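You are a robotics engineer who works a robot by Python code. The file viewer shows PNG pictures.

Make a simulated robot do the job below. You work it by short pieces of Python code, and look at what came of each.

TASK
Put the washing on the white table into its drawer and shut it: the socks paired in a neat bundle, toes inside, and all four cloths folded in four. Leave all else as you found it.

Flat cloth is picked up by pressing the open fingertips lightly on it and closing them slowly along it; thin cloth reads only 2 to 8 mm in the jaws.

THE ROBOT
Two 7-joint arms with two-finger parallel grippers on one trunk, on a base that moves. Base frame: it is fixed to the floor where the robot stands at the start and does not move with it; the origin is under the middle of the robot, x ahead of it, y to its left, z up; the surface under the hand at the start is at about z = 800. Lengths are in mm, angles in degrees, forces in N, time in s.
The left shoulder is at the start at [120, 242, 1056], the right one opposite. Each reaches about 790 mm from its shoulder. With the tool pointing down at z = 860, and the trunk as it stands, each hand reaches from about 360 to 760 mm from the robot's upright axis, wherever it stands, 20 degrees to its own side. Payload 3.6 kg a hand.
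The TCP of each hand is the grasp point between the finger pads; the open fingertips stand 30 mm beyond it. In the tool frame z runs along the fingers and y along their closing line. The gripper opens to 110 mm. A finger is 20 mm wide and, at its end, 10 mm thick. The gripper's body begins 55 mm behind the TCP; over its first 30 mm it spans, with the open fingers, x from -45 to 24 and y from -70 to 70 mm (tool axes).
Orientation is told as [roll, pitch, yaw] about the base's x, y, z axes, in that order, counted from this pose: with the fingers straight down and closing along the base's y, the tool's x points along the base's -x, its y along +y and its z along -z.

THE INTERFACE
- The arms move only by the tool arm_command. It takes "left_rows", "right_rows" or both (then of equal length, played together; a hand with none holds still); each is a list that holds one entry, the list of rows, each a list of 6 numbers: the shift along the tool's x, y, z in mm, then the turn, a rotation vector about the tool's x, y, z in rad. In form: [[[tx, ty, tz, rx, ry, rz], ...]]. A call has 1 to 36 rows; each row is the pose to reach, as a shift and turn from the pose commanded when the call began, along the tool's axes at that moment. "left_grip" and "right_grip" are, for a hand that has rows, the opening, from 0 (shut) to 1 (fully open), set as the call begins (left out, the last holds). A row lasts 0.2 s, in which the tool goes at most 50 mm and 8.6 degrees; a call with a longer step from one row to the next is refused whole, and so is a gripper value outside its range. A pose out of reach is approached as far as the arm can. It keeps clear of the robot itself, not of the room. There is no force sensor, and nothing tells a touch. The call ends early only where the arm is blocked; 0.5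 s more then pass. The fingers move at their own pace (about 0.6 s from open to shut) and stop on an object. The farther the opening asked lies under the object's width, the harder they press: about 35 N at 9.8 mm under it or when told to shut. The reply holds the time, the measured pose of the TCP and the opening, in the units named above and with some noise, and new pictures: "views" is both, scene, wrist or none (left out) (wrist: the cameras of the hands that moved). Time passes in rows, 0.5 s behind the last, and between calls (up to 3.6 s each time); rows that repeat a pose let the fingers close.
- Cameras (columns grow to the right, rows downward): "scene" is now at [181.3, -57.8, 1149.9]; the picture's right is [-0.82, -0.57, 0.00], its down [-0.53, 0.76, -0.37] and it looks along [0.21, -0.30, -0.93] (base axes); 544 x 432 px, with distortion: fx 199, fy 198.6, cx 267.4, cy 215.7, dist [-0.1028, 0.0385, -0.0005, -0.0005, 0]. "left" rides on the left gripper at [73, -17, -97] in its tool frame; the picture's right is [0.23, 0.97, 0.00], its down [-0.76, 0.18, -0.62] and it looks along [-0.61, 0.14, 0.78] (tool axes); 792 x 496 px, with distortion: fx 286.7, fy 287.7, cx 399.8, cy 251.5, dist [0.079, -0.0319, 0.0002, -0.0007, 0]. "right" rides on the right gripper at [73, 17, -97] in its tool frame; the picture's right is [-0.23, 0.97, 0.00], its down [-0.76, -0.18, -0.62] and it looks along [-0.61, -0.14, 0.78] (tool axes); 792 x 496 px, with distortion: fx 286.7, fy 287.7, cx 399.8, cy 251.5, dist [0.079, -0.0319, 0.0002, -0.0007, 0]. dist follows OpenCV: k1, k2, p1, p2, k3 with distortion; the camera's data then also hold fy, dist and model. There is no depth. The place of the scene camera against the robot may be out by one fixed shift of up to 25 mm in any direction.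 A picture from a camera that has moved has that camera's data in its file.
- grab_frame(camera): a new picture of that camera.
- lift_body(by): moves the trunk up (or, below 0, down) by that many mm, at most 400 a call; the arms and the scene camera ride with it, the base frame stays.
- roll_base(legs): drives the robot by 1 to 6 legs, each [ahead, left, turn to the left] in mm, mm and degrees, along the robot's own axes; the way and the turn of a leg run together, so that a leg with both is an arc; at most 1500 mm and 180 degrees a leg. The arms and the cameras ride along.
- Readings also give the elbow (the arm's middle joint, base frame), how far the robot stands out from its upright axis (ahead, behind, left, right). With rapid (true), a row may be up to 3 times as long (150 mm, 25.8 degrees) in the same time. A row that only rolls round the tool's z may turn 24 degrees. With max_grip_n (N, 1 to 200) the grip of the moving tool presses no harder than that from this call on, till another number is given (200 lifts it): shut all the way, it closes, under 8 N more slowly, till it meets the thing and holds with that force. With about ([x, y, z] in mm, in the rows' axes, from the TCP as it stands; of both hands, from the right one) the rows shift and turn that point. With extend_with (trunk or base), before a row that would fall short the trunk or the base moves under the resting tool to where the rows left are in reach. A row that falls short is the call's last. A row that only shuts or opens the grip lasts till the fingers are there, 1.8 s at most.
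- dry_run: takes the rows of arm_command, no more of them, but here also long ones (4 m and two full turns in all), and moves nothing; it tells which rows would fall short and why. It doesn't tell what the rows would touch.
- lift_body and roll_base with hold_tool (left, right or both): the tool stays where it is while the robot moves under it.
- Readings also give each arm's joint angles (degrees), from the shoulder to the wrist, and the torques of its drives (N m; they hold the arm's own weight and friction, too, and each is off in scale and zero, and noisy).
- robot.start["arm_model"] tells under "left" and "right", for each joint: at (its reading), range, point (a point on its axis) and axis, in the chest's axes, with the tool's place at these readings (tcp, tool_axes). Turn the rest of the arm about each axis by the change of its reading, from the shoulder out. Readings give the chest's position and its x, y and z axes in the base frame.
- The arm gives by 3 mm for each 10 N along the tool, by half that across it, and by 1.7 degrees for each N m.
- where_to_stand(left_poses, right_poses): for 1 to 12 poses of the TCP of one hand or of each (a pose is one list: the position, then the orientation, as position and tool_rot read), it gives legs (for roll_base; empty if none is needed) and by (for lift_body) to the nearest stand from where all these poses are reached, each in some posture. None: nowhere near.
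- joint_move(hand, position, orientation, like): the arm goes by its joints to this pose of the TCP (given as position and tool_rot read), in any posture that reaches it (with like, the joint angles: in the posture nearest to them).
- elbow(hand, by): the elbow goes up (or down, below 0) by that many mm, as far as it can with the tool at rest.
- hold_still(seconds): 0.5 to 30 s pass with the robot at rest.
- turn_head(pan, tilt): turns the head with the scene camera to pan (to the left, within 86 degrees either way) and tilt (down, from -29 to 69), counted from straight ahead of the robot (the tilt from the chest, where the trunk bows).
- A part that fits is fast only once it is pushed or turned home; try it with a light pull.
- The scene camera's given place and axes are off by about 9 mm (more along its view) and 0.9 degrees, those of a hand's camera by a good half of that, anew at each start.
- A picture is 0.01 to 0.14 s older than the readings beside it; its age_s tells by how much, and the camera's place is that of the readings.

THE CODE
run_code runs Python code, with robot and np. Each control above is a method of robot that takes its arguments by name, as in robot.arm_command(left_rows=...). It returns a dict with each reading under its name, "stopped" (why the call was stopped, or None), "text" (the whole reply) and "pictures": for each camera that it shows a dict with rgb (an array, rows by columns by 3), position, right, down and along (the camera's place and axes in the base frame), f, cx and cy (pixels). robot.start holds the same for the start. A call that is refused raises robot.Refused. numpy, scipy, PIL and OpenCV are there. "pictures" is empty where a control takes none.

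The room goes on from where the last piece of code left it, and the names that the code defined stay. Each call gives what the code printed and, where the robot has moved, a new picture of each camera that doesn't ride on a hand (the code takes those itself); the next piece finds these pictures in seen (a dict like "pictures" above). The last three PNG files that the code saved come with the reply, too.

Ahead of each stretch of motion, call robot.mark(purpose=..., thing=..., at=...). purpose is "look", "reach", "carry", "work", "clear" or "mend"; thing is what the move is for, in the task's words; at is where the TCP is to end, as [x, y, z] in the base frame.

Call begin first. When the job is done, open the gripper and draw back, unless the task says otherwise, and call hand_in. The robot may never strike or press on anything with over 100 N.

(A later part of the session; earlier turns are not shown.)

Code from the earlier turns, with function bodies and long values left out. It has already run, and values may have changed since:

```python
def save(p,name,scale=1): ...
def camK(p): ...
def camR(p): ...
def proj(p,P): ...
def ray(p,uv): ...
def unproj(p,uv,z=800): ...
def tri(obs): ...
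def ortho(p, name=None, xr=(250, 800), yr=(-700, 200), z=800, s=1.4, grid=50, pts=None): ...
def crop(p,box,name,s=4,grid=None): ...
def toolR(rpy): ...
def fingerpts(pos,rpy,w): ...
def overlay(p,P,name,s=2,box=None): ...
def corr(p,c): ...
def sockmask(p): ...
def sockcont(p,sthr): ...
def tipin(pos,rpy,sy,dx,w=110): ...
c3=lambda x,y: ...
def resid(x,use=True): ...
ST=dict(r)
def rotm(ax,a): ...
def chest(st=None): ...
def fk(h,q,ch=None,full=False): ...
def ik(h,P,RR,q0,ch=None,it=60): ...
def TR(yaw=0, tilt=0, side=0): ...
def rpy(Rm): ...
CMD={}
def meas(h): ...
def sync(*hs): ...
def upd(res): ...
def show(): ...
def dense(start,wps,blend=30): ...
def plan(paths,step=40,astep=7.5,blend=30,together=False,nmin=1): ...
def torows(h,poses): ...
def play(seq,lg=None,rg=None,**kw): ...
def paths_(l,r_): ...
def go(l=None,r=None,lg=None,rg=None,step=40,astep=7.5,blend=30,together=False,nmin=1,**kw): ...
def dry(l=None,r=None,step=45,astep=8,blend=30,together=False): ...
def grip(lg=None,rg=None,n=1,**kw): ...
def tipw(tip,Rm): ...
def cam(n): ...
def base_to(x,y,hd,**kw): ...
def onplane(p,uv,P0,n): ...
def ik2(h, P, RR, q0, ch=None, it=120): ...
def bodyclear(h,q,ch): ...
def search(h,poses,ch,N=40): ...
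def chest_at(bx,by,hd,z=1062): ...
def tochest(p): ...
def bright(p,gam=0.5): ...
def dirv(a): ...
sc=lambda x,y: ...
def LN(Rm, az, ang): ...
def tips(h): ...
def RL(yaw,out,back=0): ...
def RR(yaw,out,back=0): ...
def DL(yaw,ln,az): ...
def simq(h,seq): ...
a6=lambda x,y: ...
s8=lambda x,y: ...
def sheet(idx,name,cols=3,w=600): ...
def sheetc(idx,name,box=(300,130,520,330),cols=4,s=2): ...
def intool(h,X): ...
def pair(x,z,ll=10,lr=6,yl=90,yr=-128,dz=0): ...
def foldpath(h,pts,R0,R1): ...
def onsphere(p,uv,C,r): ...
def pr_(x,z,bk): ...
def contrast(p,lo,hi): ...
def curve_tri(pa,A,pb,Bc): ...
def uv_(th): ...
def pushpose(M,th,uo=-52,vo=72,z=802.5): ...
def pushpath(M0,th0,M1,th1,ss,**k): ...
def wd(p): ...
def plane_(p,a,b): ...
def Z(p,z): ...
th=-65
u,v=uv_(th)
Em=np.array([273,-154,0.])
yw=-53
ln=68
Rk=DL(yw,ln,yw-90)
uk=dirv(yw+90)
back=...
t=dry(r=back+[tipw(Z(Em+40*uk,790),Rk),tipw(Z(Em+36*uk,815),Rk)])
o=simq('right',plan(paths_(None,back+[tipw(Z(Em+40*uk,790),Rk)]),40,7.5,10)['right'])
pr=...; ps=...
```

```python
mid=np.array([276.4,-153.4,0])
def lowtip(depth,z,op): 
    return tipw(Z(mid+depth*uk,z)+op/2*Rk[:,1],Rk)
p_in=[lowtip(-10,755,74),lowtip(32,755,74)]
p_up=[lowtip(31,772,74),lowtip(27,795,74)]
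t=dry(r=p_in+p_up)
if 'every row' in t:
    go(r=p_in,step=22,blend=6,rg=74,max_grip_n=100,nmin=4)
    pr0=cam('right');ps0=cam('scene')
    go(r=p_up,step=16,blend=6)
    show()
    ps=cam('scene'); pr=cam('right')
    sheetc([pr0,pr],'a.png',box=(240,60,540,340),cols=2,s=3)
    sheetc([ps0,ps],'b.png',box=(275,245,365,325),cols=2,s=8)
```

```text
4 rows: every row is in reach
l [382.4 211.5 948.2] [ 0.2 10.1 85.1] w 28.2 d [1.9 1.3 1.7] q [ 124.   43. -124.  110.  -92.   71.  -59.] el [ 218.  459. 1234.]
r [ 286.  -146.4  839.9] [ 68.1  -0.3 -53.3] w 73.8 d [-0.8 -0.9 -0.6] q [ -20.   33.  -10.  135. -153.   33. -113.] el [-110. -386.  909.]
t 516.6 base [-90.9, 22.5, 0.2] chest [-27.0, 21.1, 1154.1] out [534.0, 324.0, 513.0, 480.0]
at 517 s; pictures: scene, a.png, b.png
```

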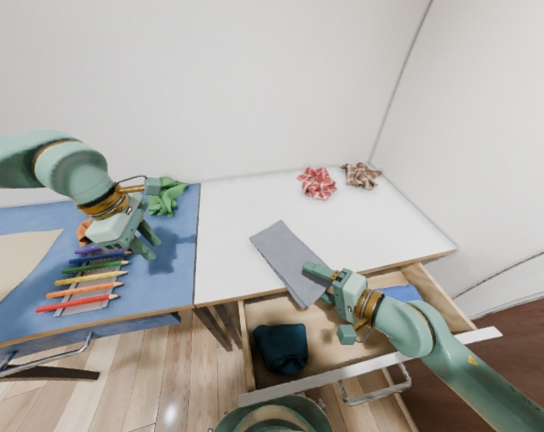

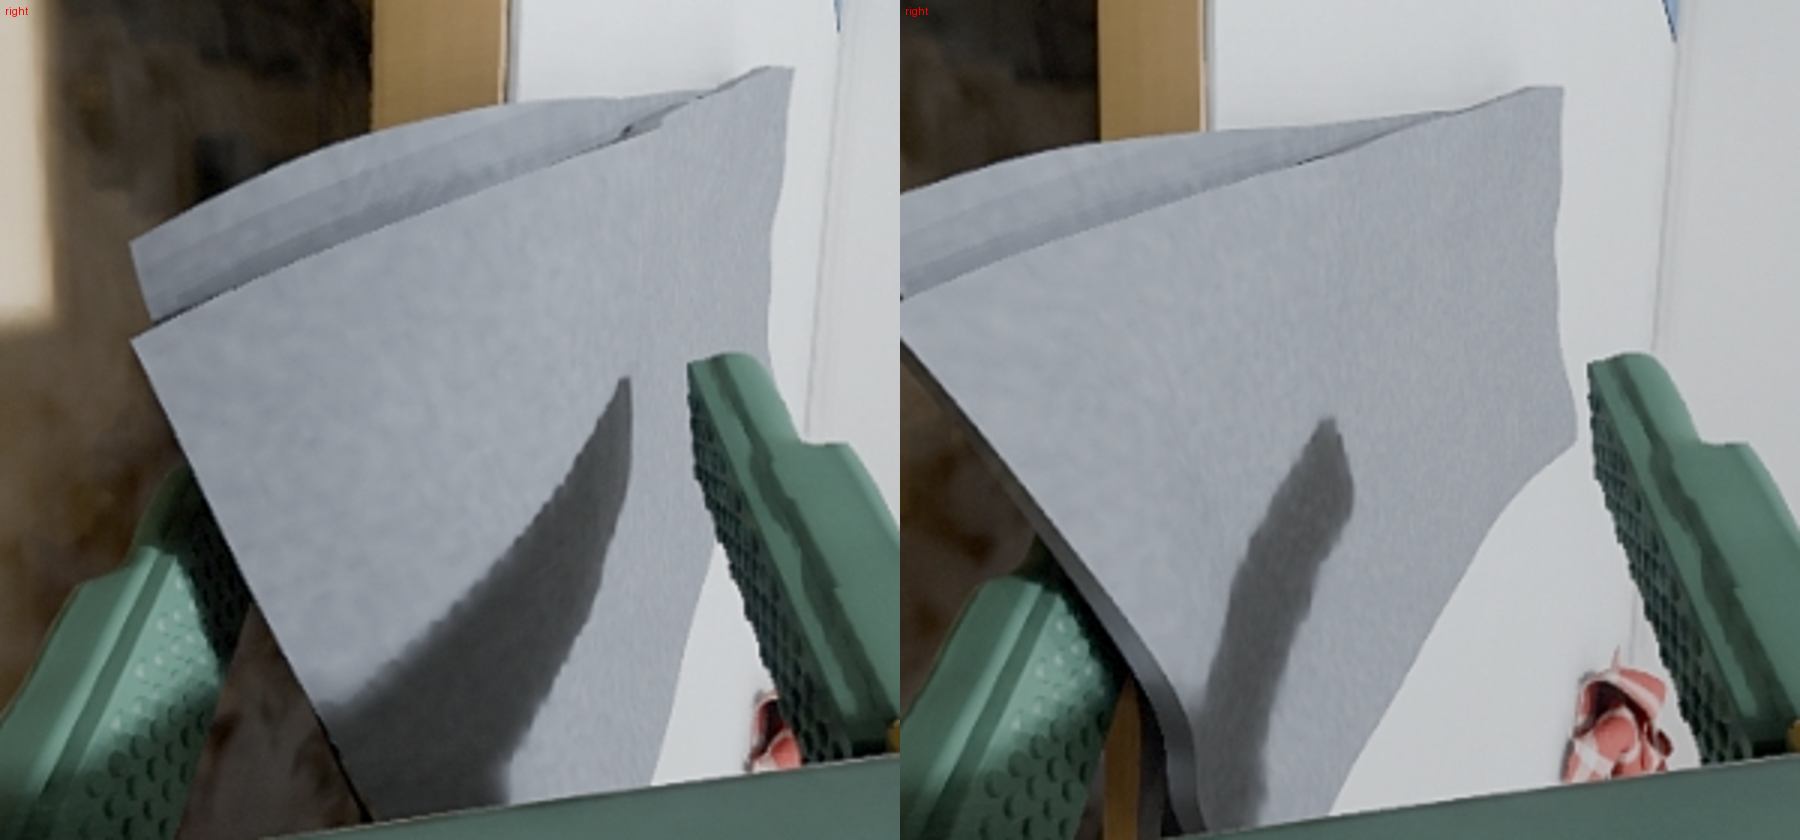

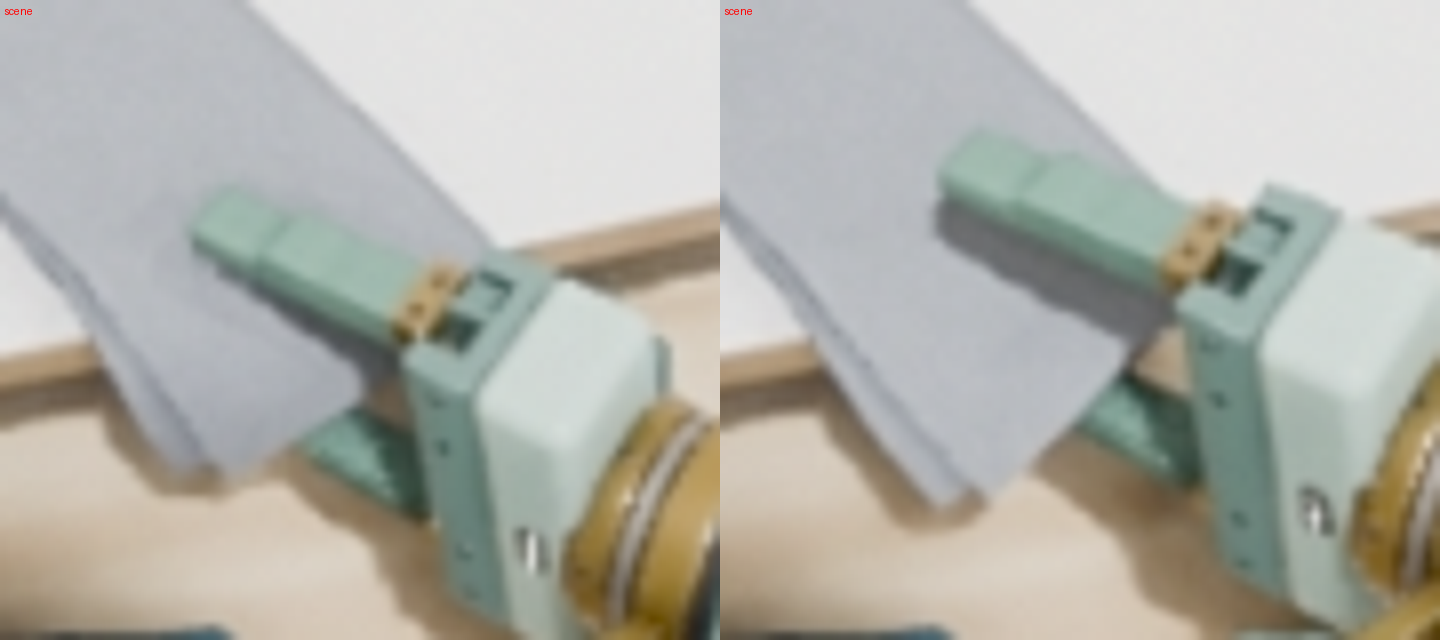

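```python
P,Rm=CMD['right']
go(r=[(P-5*uk+np.array([0,0,-4.]),Rm),(P-7*uk+np.array([0,0,-12.]),Rm)],rg=0,max_grip_n=25,nmin=3,blend=3)
if ST['right_gripper_width' if 'right_gripper_width' in ST else [k for k in ST if k.startswith('right') and ('open' in k or 'width' in k)][0]]>9: grip(rg=0,max_grip_n=25)
show()
ps=cam('scene'); pr=cam('right')
crop(bright(pr,0.6),(260,40,540,330),'a.png',s=3.4,grid=20)
crop(contrast(ps,20,240),(275,245,365,325),'b.png',s=10,grid=10)
```

```text
l [382.5 211.4 948. ] [ 0.2 10.1 85.1] w 28.2 d [2.  1.2 1.5] q [ 124.   43. -124.  110.  -92.   71.  -59.] el [ 218.  459. 1234.]
r [ 281.1 -150.7  827.5] [ 67.9  -0.2 -53.2] w 18.6 d [-0.1 -0.9 -1. ] q [ -21.   34.  -11.  133. -151.   29. -113.] el [-119. -391.  914.]
t 518.4 base [-90.9, 22.5, 0.2] chest [-26.9, 21.1, 1154.0] out [534.0, 324.0, 513.0, 485.0]
at 519 s; pictures: scene, a.png, b.png
```

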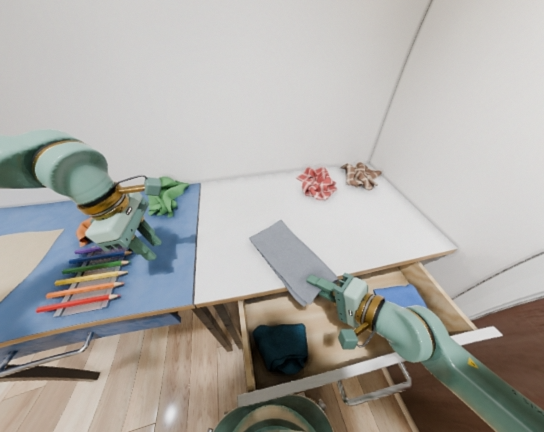

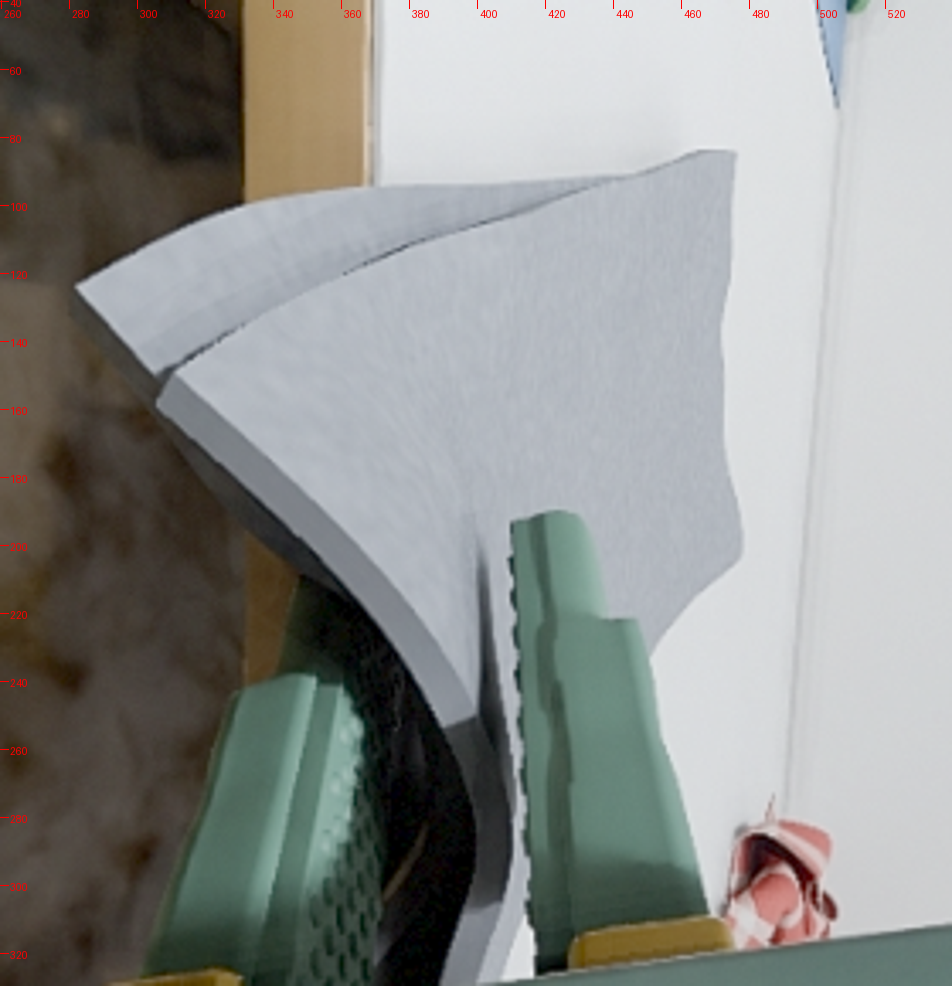

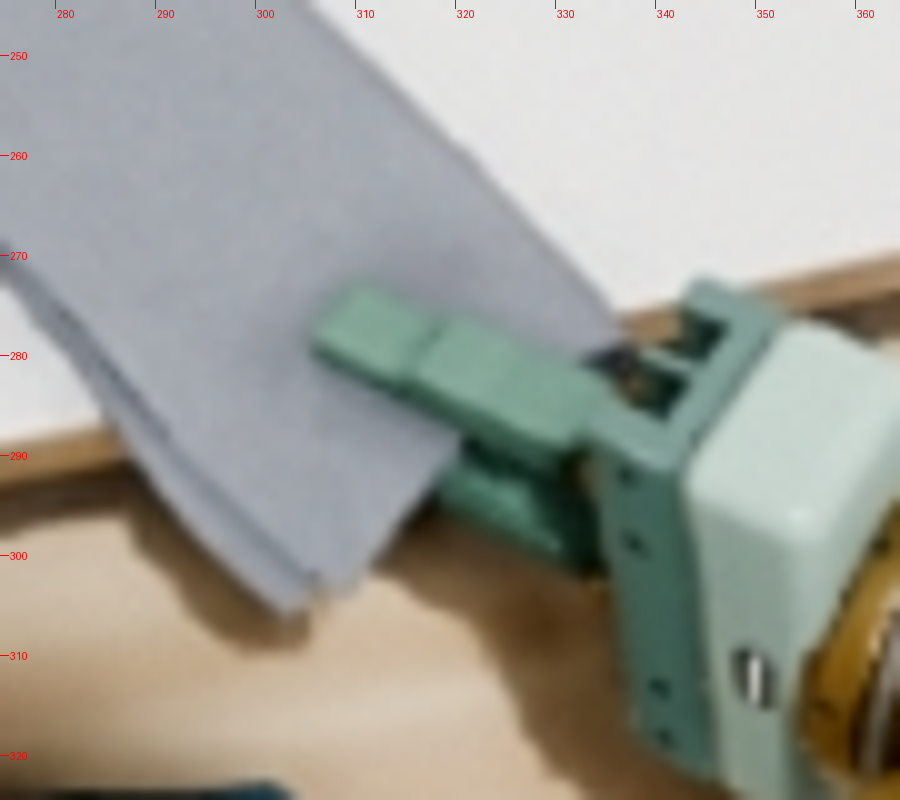

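```python
crop(contrast(bright(pr,0.35),40,200),(310,170,440,330),'c.png',s=6,grid=10)
pr=cam('right'); ps=cam('scene')
crop(contrast(bright(pr,0.35),40,200),(310,170,440,330),'a.png',s=6,grid=10)
print([k for k in ST]); print(pr.keys())
```

```text
['stopped', 'text', 'time', 'left_position', 'left_tool_rot', 'left_grip_width', 'left_joint angles', 'left_joint torques', 'left_elbow', 'right_position', 'right_tool_rot', 'right_grip_width', 'right_joint angles', 'right_joint torques', 'right_elbow', 'trunk travel left (down, up)', 'robot x, y, heading', 'stands out', 'chest position', 'chest axes', 'head pan, tilt', 'pictures', "left joints allow a turn about the tool's z of", "right joints allow a turn about the tool's z of"]
dict_keys(['position', 'right', 'down', 'along', 'f', 'cx', 'cy', 'fy', 'dist', 'model', 'age_s', 'rgb', 'raw', 'name', 't', 'st'])
at 519 s; pictures: c.png, a.png
```

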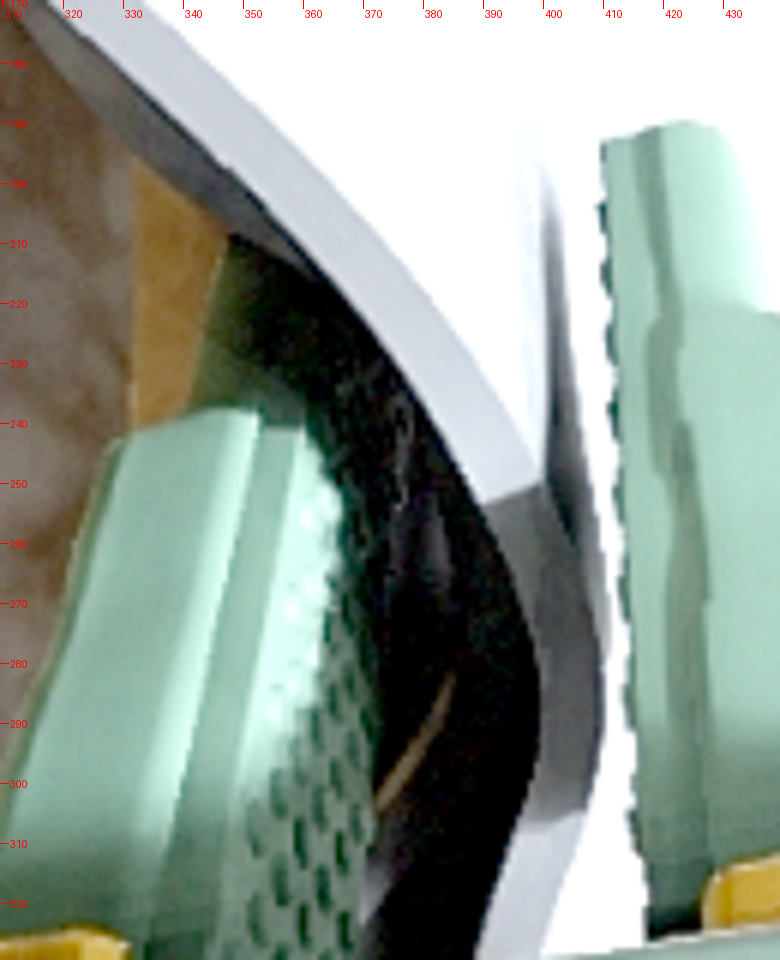

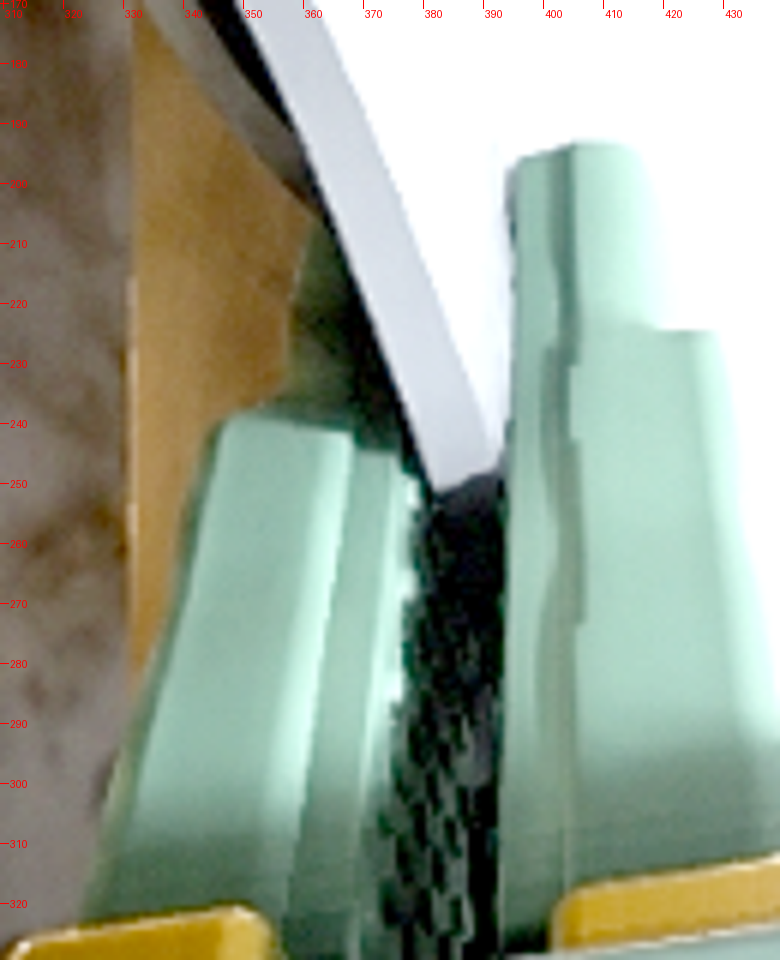

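```python
crop(bright(pr,0.6),(260,40,540,330),'a.png',s=3.4,grid=20)
crop(contrast(ps,20,240),(275,245,365,325),'b.png',s=10,grid=10)
```

```text
at 519 s; pictures: a.png, b.png
```

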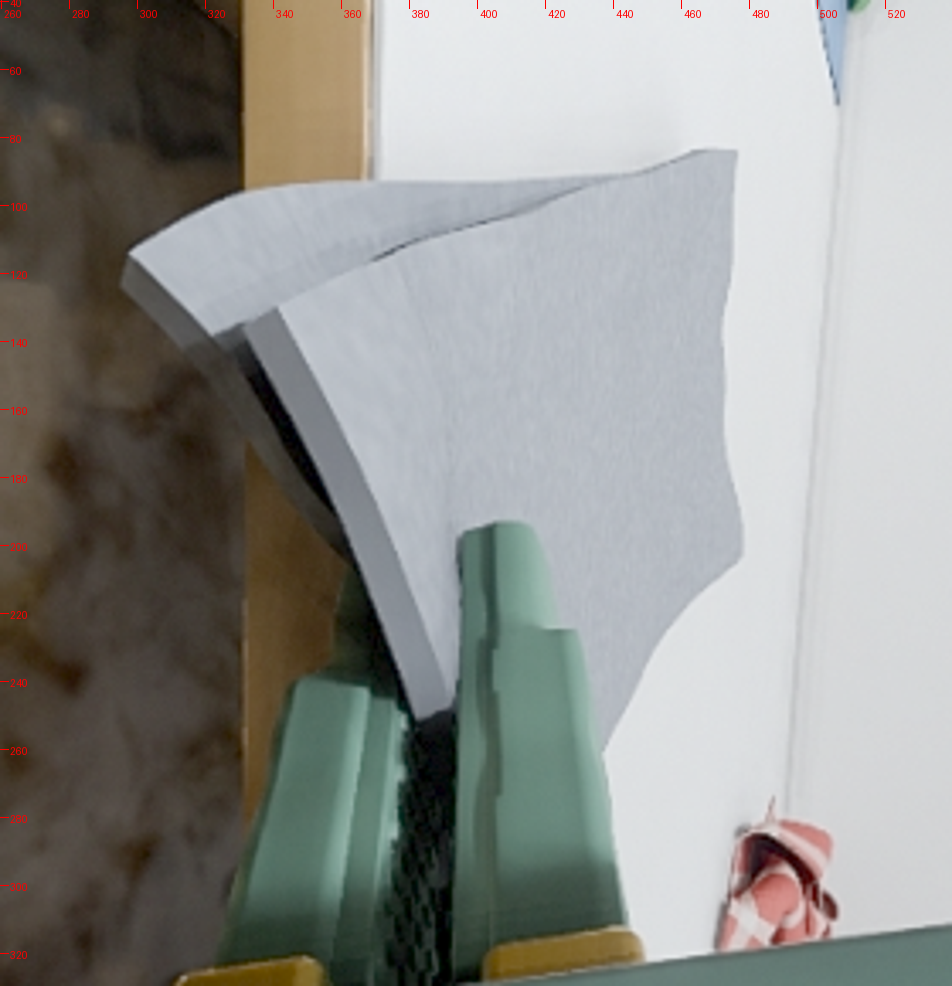

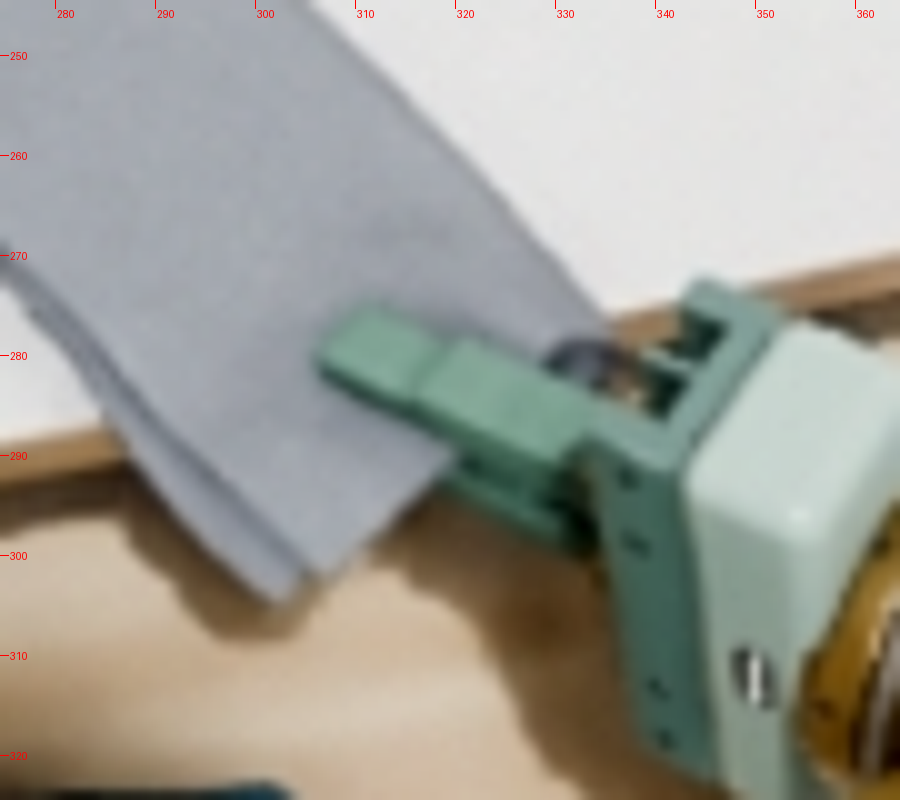

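```python
T0=tips('right').copy()
pth=[tipw(T0+[0,0,25],DL(-52,62,-142)),tipw((345,-140,900),DL(-48,36,-138)),tipw((385,-125,985),LN(TR(-42,-6),-132,12)),tipw((385,-130,1045),TR(-30,-10)),tipw((330,-150,1045),TR(-10,-10))]
t=dry(r=pth)
if 'every row' in t:
    robot.mark(purpose='carry',thing='grey cloth',at=[240.,-160.,950.])
    go(r=pth,step=[20,32,30,22,18],astep=7,blend=22,max_grip_n=25)
    show()
    ps=cam('scene'); pr=cam('right')
    crop(bright(pr,0.6),(220,0,560,330),'a.png',s=3,grid=20)
    crop(contrast(ps,20,240),(250,160,390,310),'b.png',s=6.5,grid=10)
```

```text
13 rows: right hand would fall short: row 3 (row 3: joint 4, 5 at its end (1 is at the shoulder); short by 17.0 mm and 5.0 degrees; another posture of the arm reaches the last pose; with extend_with the robot looks for a place from which the rows are in reach)
at 519 s; pictures: scene
```

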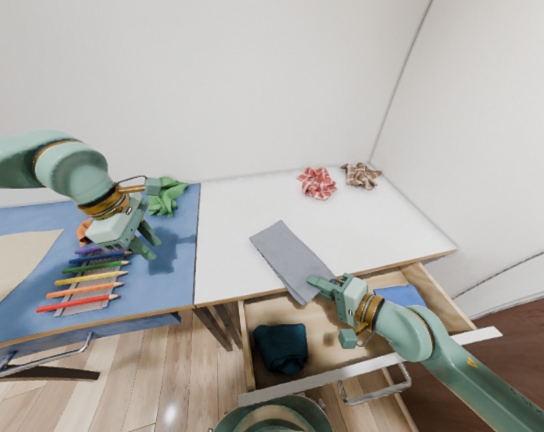

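```python
pth=[tipw(T0+[8,-8,22],DL(-47,64,-136)),tipw((360,-185,885),DL(-34,42,-122)),tipw((395,-165,980),LN(TR(-25,-6),-112,14)),tipw((385,-150,1040),TR(-15,-10)),tipw((330,-155,1042),TR(-4,-10))]
t=dry(r=pth);print([wd(p) for p in pth])
if 'every row' in t:
    robot.mark(purpose='carry',thing='grey cloth',at=[240.,-160.,950.])
    go(r=pth,step=[20,32,30,22,18],astep=7,blend=22,max_grip_n=25)
    show()
    ps=cam('scene'); pr=cam('right')
    crop(bright(pr,0.6),(220,0,560,330),'a.png',s=3,grid=20)
    crop(contrast(ps,20,240),(250,160,390,310),'b.png',s=6.5,grid=10)
```

```text
13 rows: every row is in reach
[284, 320, 406, 447, 397]
l [382.7 211.5 947.8] [ 0.2 10.1 85.1] w 28.2 d [2.2 1.3 1.3] q [ 124.   43. -124.  110.  -92.   71.  -59.] el [ 218.  459. 1234.]
r [ 333.  -155.9 1070.4] [-0.4  9.8 -4.3] w 5.4 d [-2.2 -0.5 -1.1] q [ 107.   43.  -78.  110. -120.  135. -154.] el [ 242. -409. 1186.]
t 523.0 base [-90.9, 22.5, 0.2] chest [-25.8, 22.7, 1153.6] out [535.0, 324.0, 513.0, 501.0]
at 523 s; pictures: scene, a.png, b.png
```

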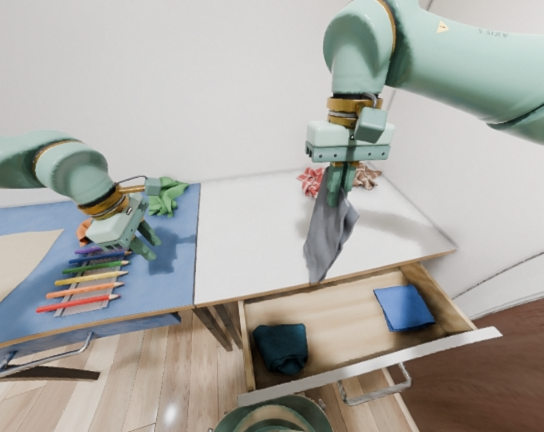

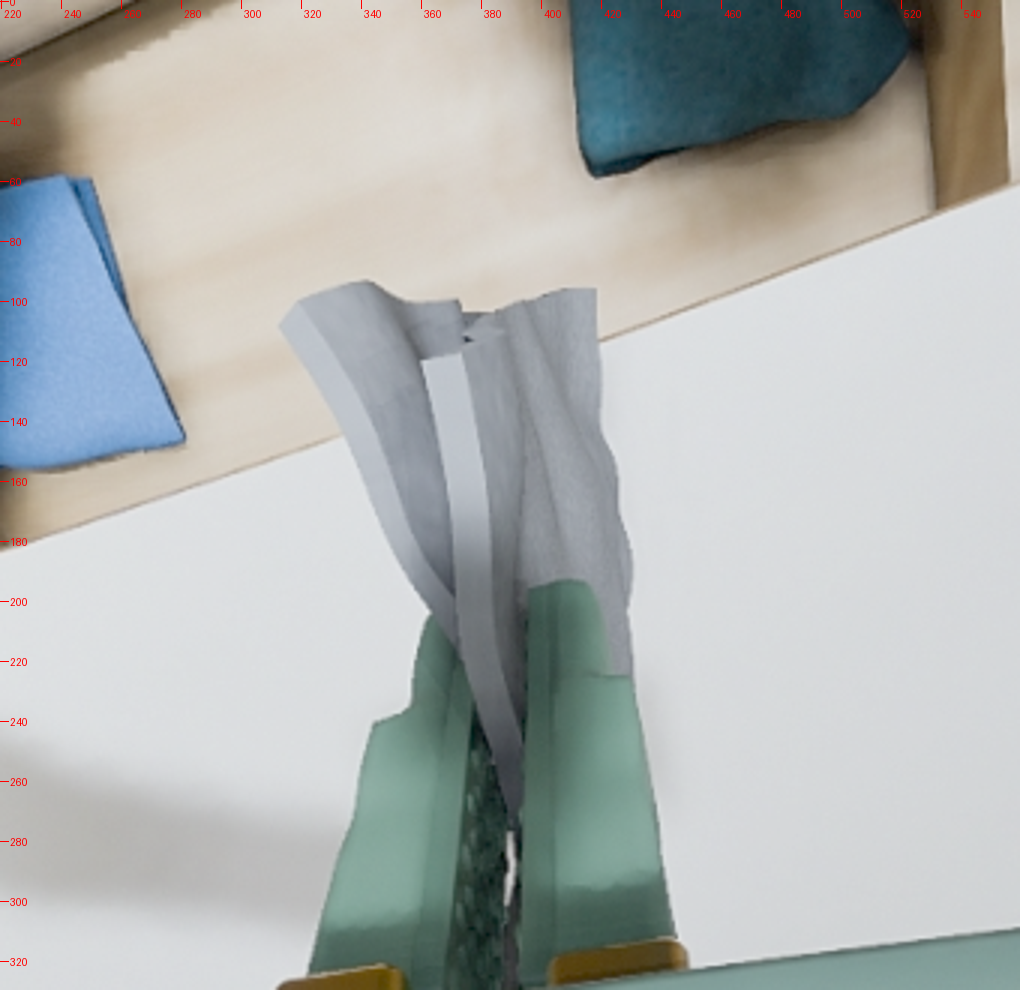

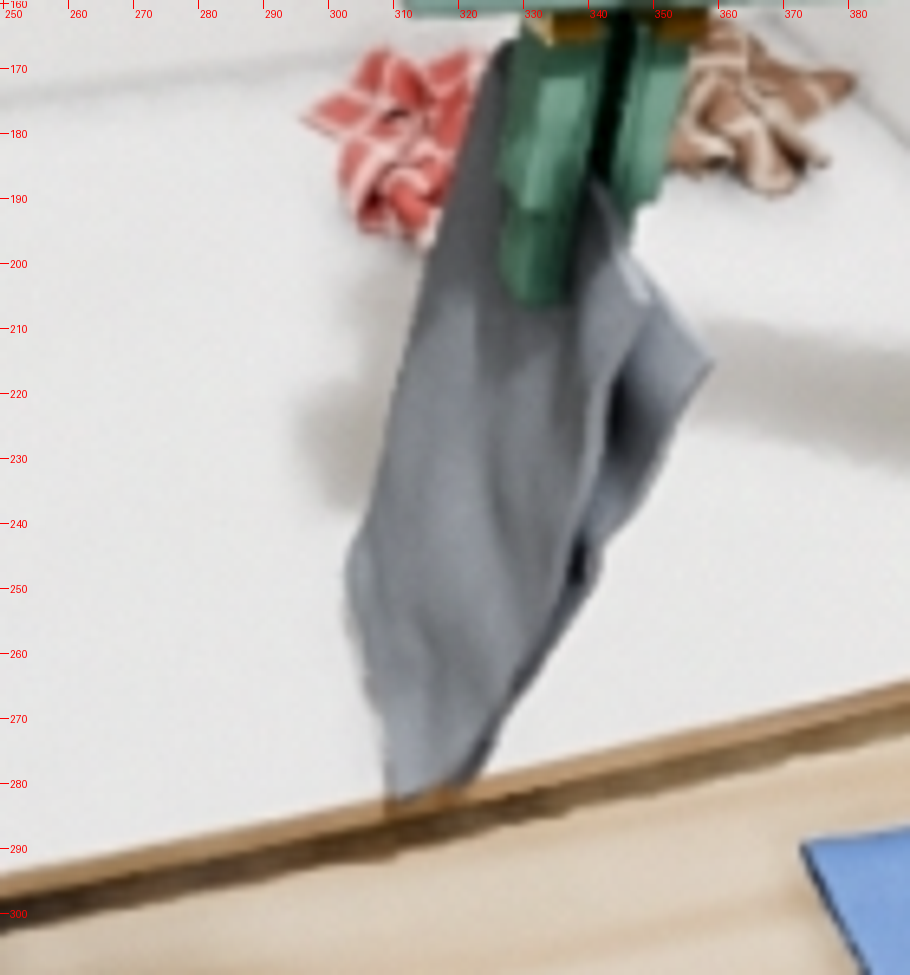

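```python
print('socks edge',unproj(pr,np.array([[412,10.],[418,57]]),690),'blue edge',unproj(pr,np.array([[251,60.],[281,146]]),680))
pth=[tipw((255,-160,1030),TR(0,-10)),tipw((232,-162,985),TR(1,-9)),tipw((232,-162,925),TR(1,-8))]
t=dry(r=pth)
if 'every row' in t:
    go(r=pth,step=20,blend=22,max_grip_n=25)
    upd(robot.hold_still(seconds=1.0))
    show()
    ps=cam('scene'); pr=cam('right')
    crop(bright(pr,0.6),(220,0,560,330),'a.png',s=3,grid=20)
    crop(contrast(ps,20,240),(250,220,420,380),'b.png',s=6,grid=10)
```

```text
socks edge [[ 198.7 -109.4  690. ]
 [ 247.5 -114.8  690. ]] blue edge [[ 182.1 -341.9  680. ]
 [ 295.4 -358.3  680. ]]
5 rows: every row is in reach
l [382.6 211.4 948. ] [ 0.2 10.1 85.1] w 28.2 d [2.1 1.2 1.5] q [ 124.   43. -124.  110.  -92.   71.  -59.] el [ 218.  459. 1234.]
r [ 235.5 -162.6  954.4] [0.  8.  0.9] w 5.4 d [-0.7 -0.7 -0.3] q [  88.   52.  -78.  138. -127.  121. -136.] el [ 208. -445. 1110.]
t 527.9 base [-90.9, 22.5, 0.2] chest [-25.8, 21.7, 1154.5] out [534.0, 324.0, 513.0, 535.0]
at 528 s; pictures: scene, a.png, b.png
```

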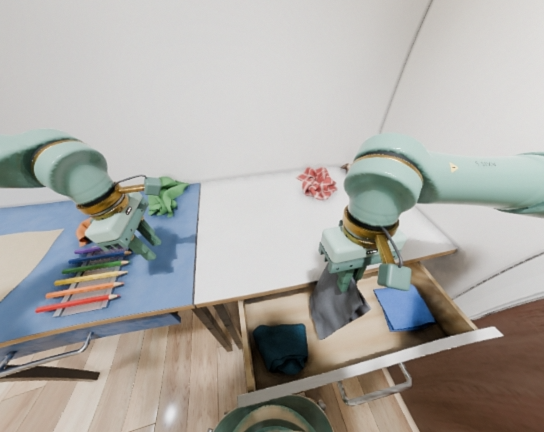

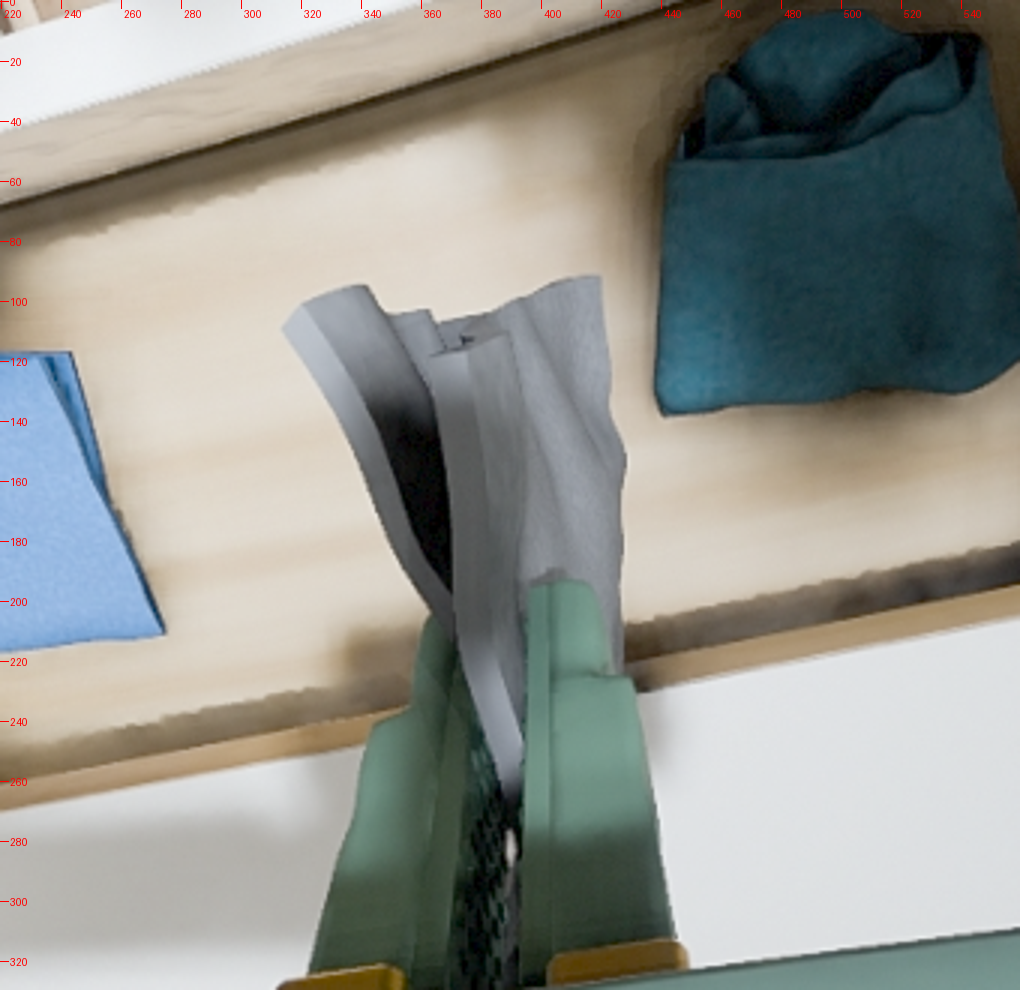

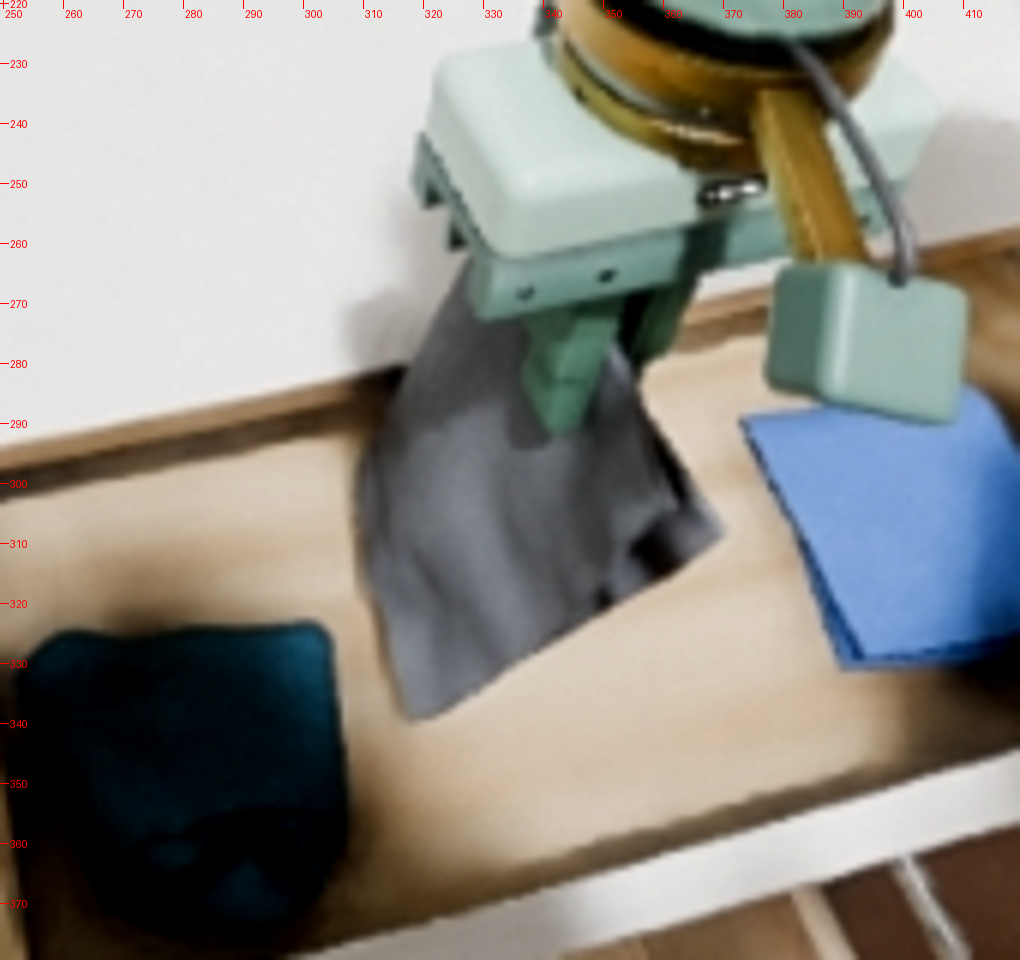

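```python
print(tri([(ps,(318,339)),(pr,(419,92))]))
pth=[tipw((232,-166,900),TR(1,-8)),tipw((233,-190,872),TR(1,-7)),tipw((234,-258,845),LN(TR(1,-5),-90,3)),tipw((235,-318,805),LN(TR(1,-3),-90,5)),tipw((236,-358,762),LN(TR(1,-2),-90,4))]
t=dry(r=pth)
if 'every row' in t:
    robot.mark(purpose='work',thing='grey cloth',at=[236.,-227.,722.])
    go(r=pth,step=22,blend=18,max_grip_n=25)
    show()
    ps=cam('scene'); pr=cam('right')
    save(pr,'r.png')
    ortho(ps,'b.png',xr=(120,340),yr=(-480,-80),z=670,s=2.6,grid=25)
```

```text
(array([ 190.7, -135.9,  723.6]), [0.8448432191499896, 0.8448432191500417])
7 rows: every row is in reach
l [382.4 211.3 948.1] [ 0.2 10.1 85.1] w 28.2 d [1.9 1.1 1.6] q [ 124.   43. -124.  110.  -92.   71.  -59.] el [ 218.  459. 1234.]
r [ 236.4 -361.5  791.7] [3.9 1.7 1. ] w 5.4 d [-0.6 -1.4 -0.2] q [  64.   86.  -88.  123. -129.   73. -160.] el [  40. -528. 1120.]
t 532.3 base [-90.9, 22.5, 0.2] chest [-25.9, 21.6, 1154.5] out [534.0, 324.0, 513.0, 616.0]
at 532 s; pictures: scene, r.png, b.png
```

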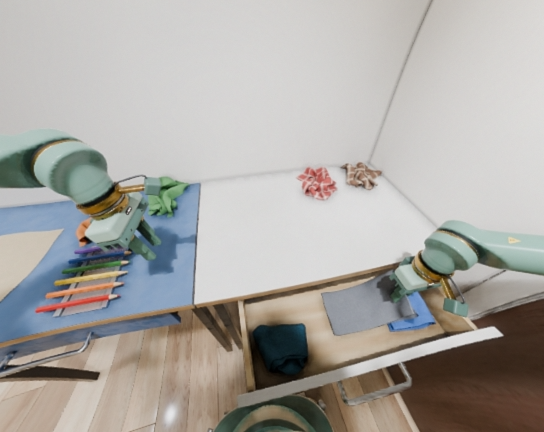

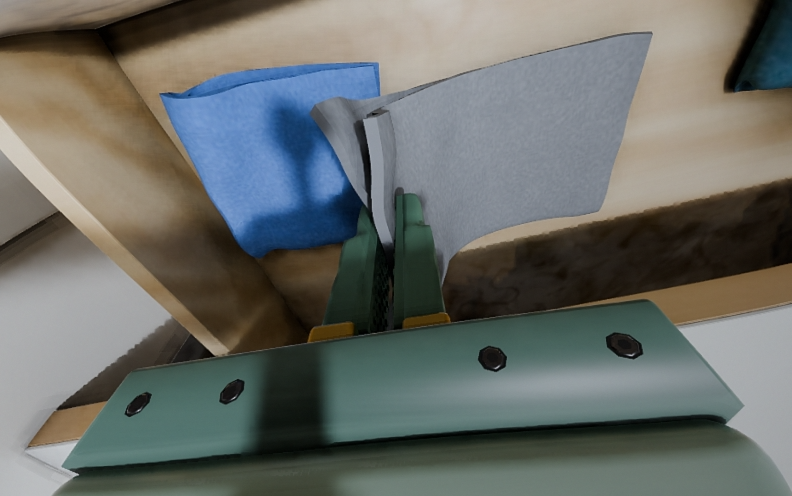

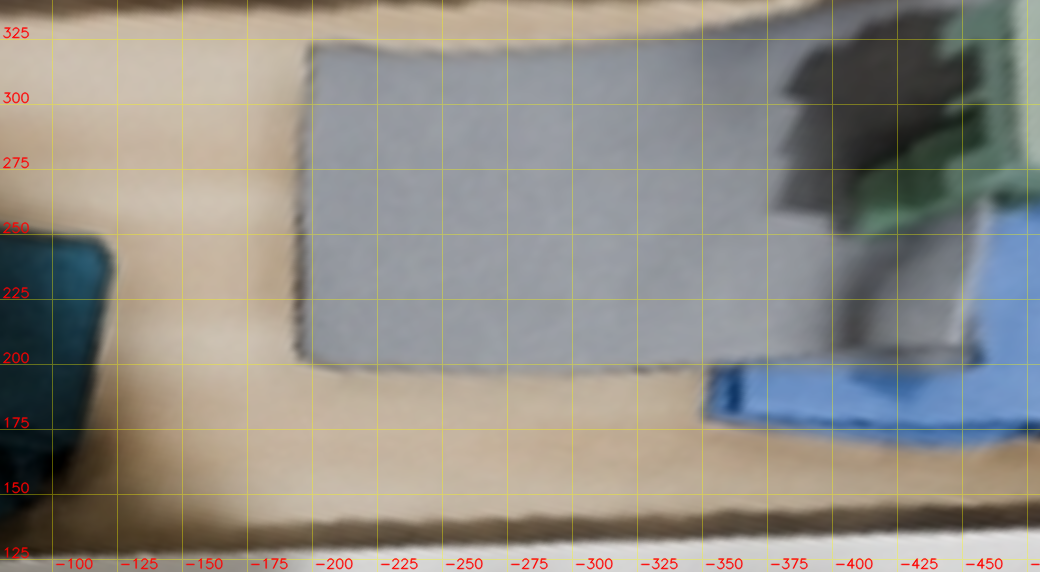

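```python
ortho(pr,'a.png',xr=(140,340),yr=(-400,-140),z=672,s=4,grid=25)
print(tri([(pr,(652,32)),(ps,(334.5,335.5))]),tri([(pr,(600,211)),(ps,(321.5,293.5))]))
print(unproj(pr,np.array([[652,32],[600,211.]]),672))
crop(contrast(ps,20,240),(310,260,440,350),'b.png',s=8,grid=10)
```

```text
(array([ 199.4, -192.6,  679.7]), [0.9482150819568919, 0.948215081956828]) (array([ 317. , -198. ,  679.6]), [0.2498192931702085, 0.2498192931702077])
[[ 201.5 -186.7  672. ]
 [ 322.8 -192.5  672. ]]
at 532 s; pictures: a.png, b.png
```

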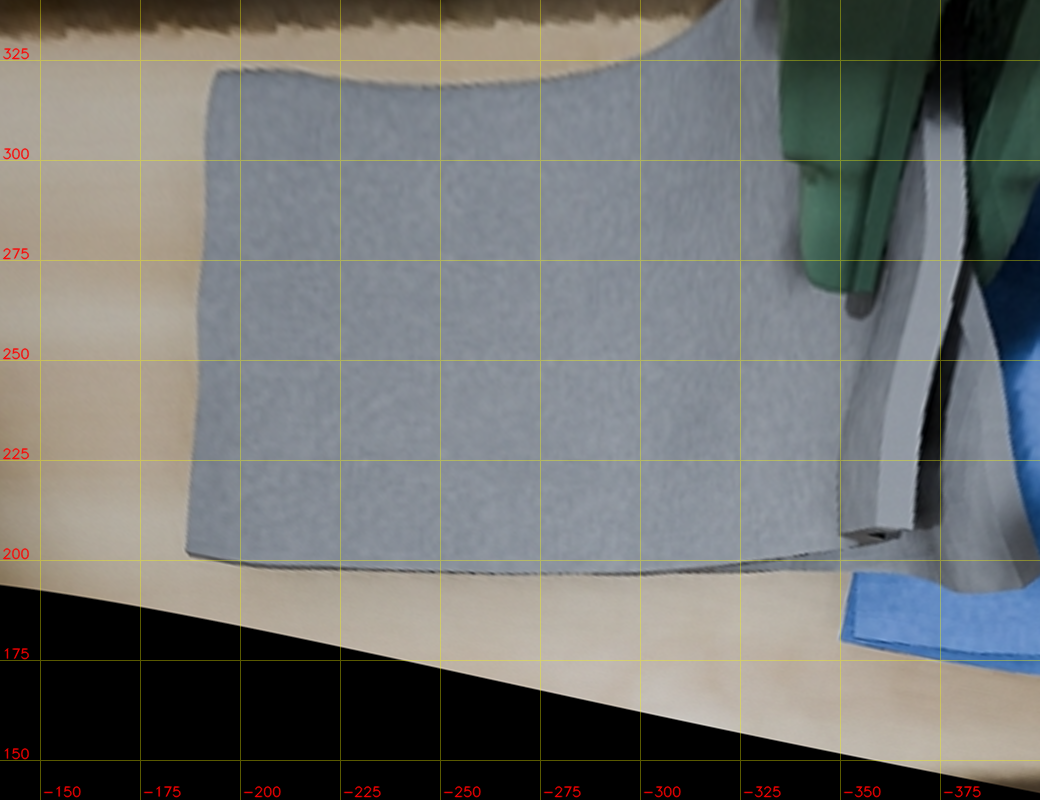

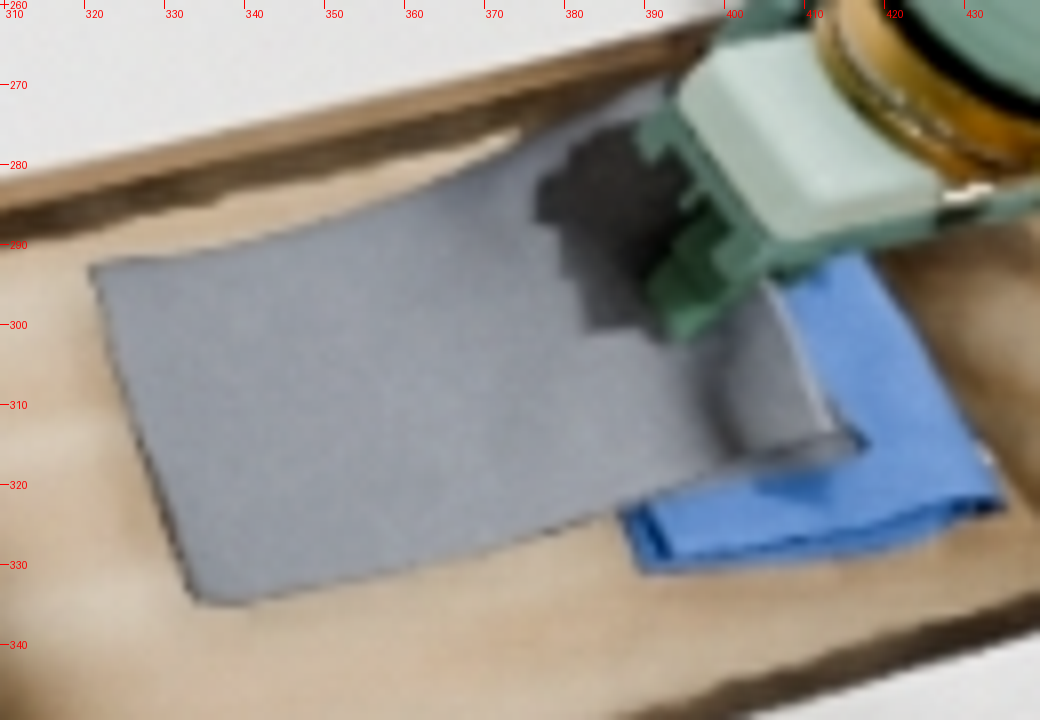

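```python
Rf=DL(-9,26,81)
pth=foldpath('right',[(242,-322,764),(249,-277,752),(253,-245,724),(254,-231,697)],CMD['right'][1],Rf)
t=dry(r=pth)
if 'every row' in t:
    go(r=pth,step=20,astep=6,blend=15,max_grip_n=25)
    show()
    ps=cam('scene'); pr=cam('right')
    save(pr,'r.png')
    ortho(pr,'a.png',xr=(140,340),yr=(-400,-140),z=676,s=4,grid=25)
    crop(contrast(ps,20,240),(290,250,430,360),'b.png',s=7,grid=10)
```

```text
5 rows: every row is in reach
l [382.6 211.5 947.9] [ 0.2 10.1 85.1] w 28.2 d [2.1 1.3 1.4] q [ 124.   43. -124.  110.  -92.   71.  -59.] el [ 219.  463. 1235.]
r [ 256.8 -219.5  723.1] [-25.9  -0.5  -8.9] w 5.4 d [ 0.7 -1.5 -0.9] q [  75.   38. -112.  112. -160.  112. -121.] el [ 228. -392. 1030.]
t 534.8 base [-90.9, 22.5, 0.2] chest [-26.0, 21.7, 1155.0] out [534.0, 324.0, 513.0, 484.0]
at 535 s; pictures: scene, r.png, a.png, b.png
```

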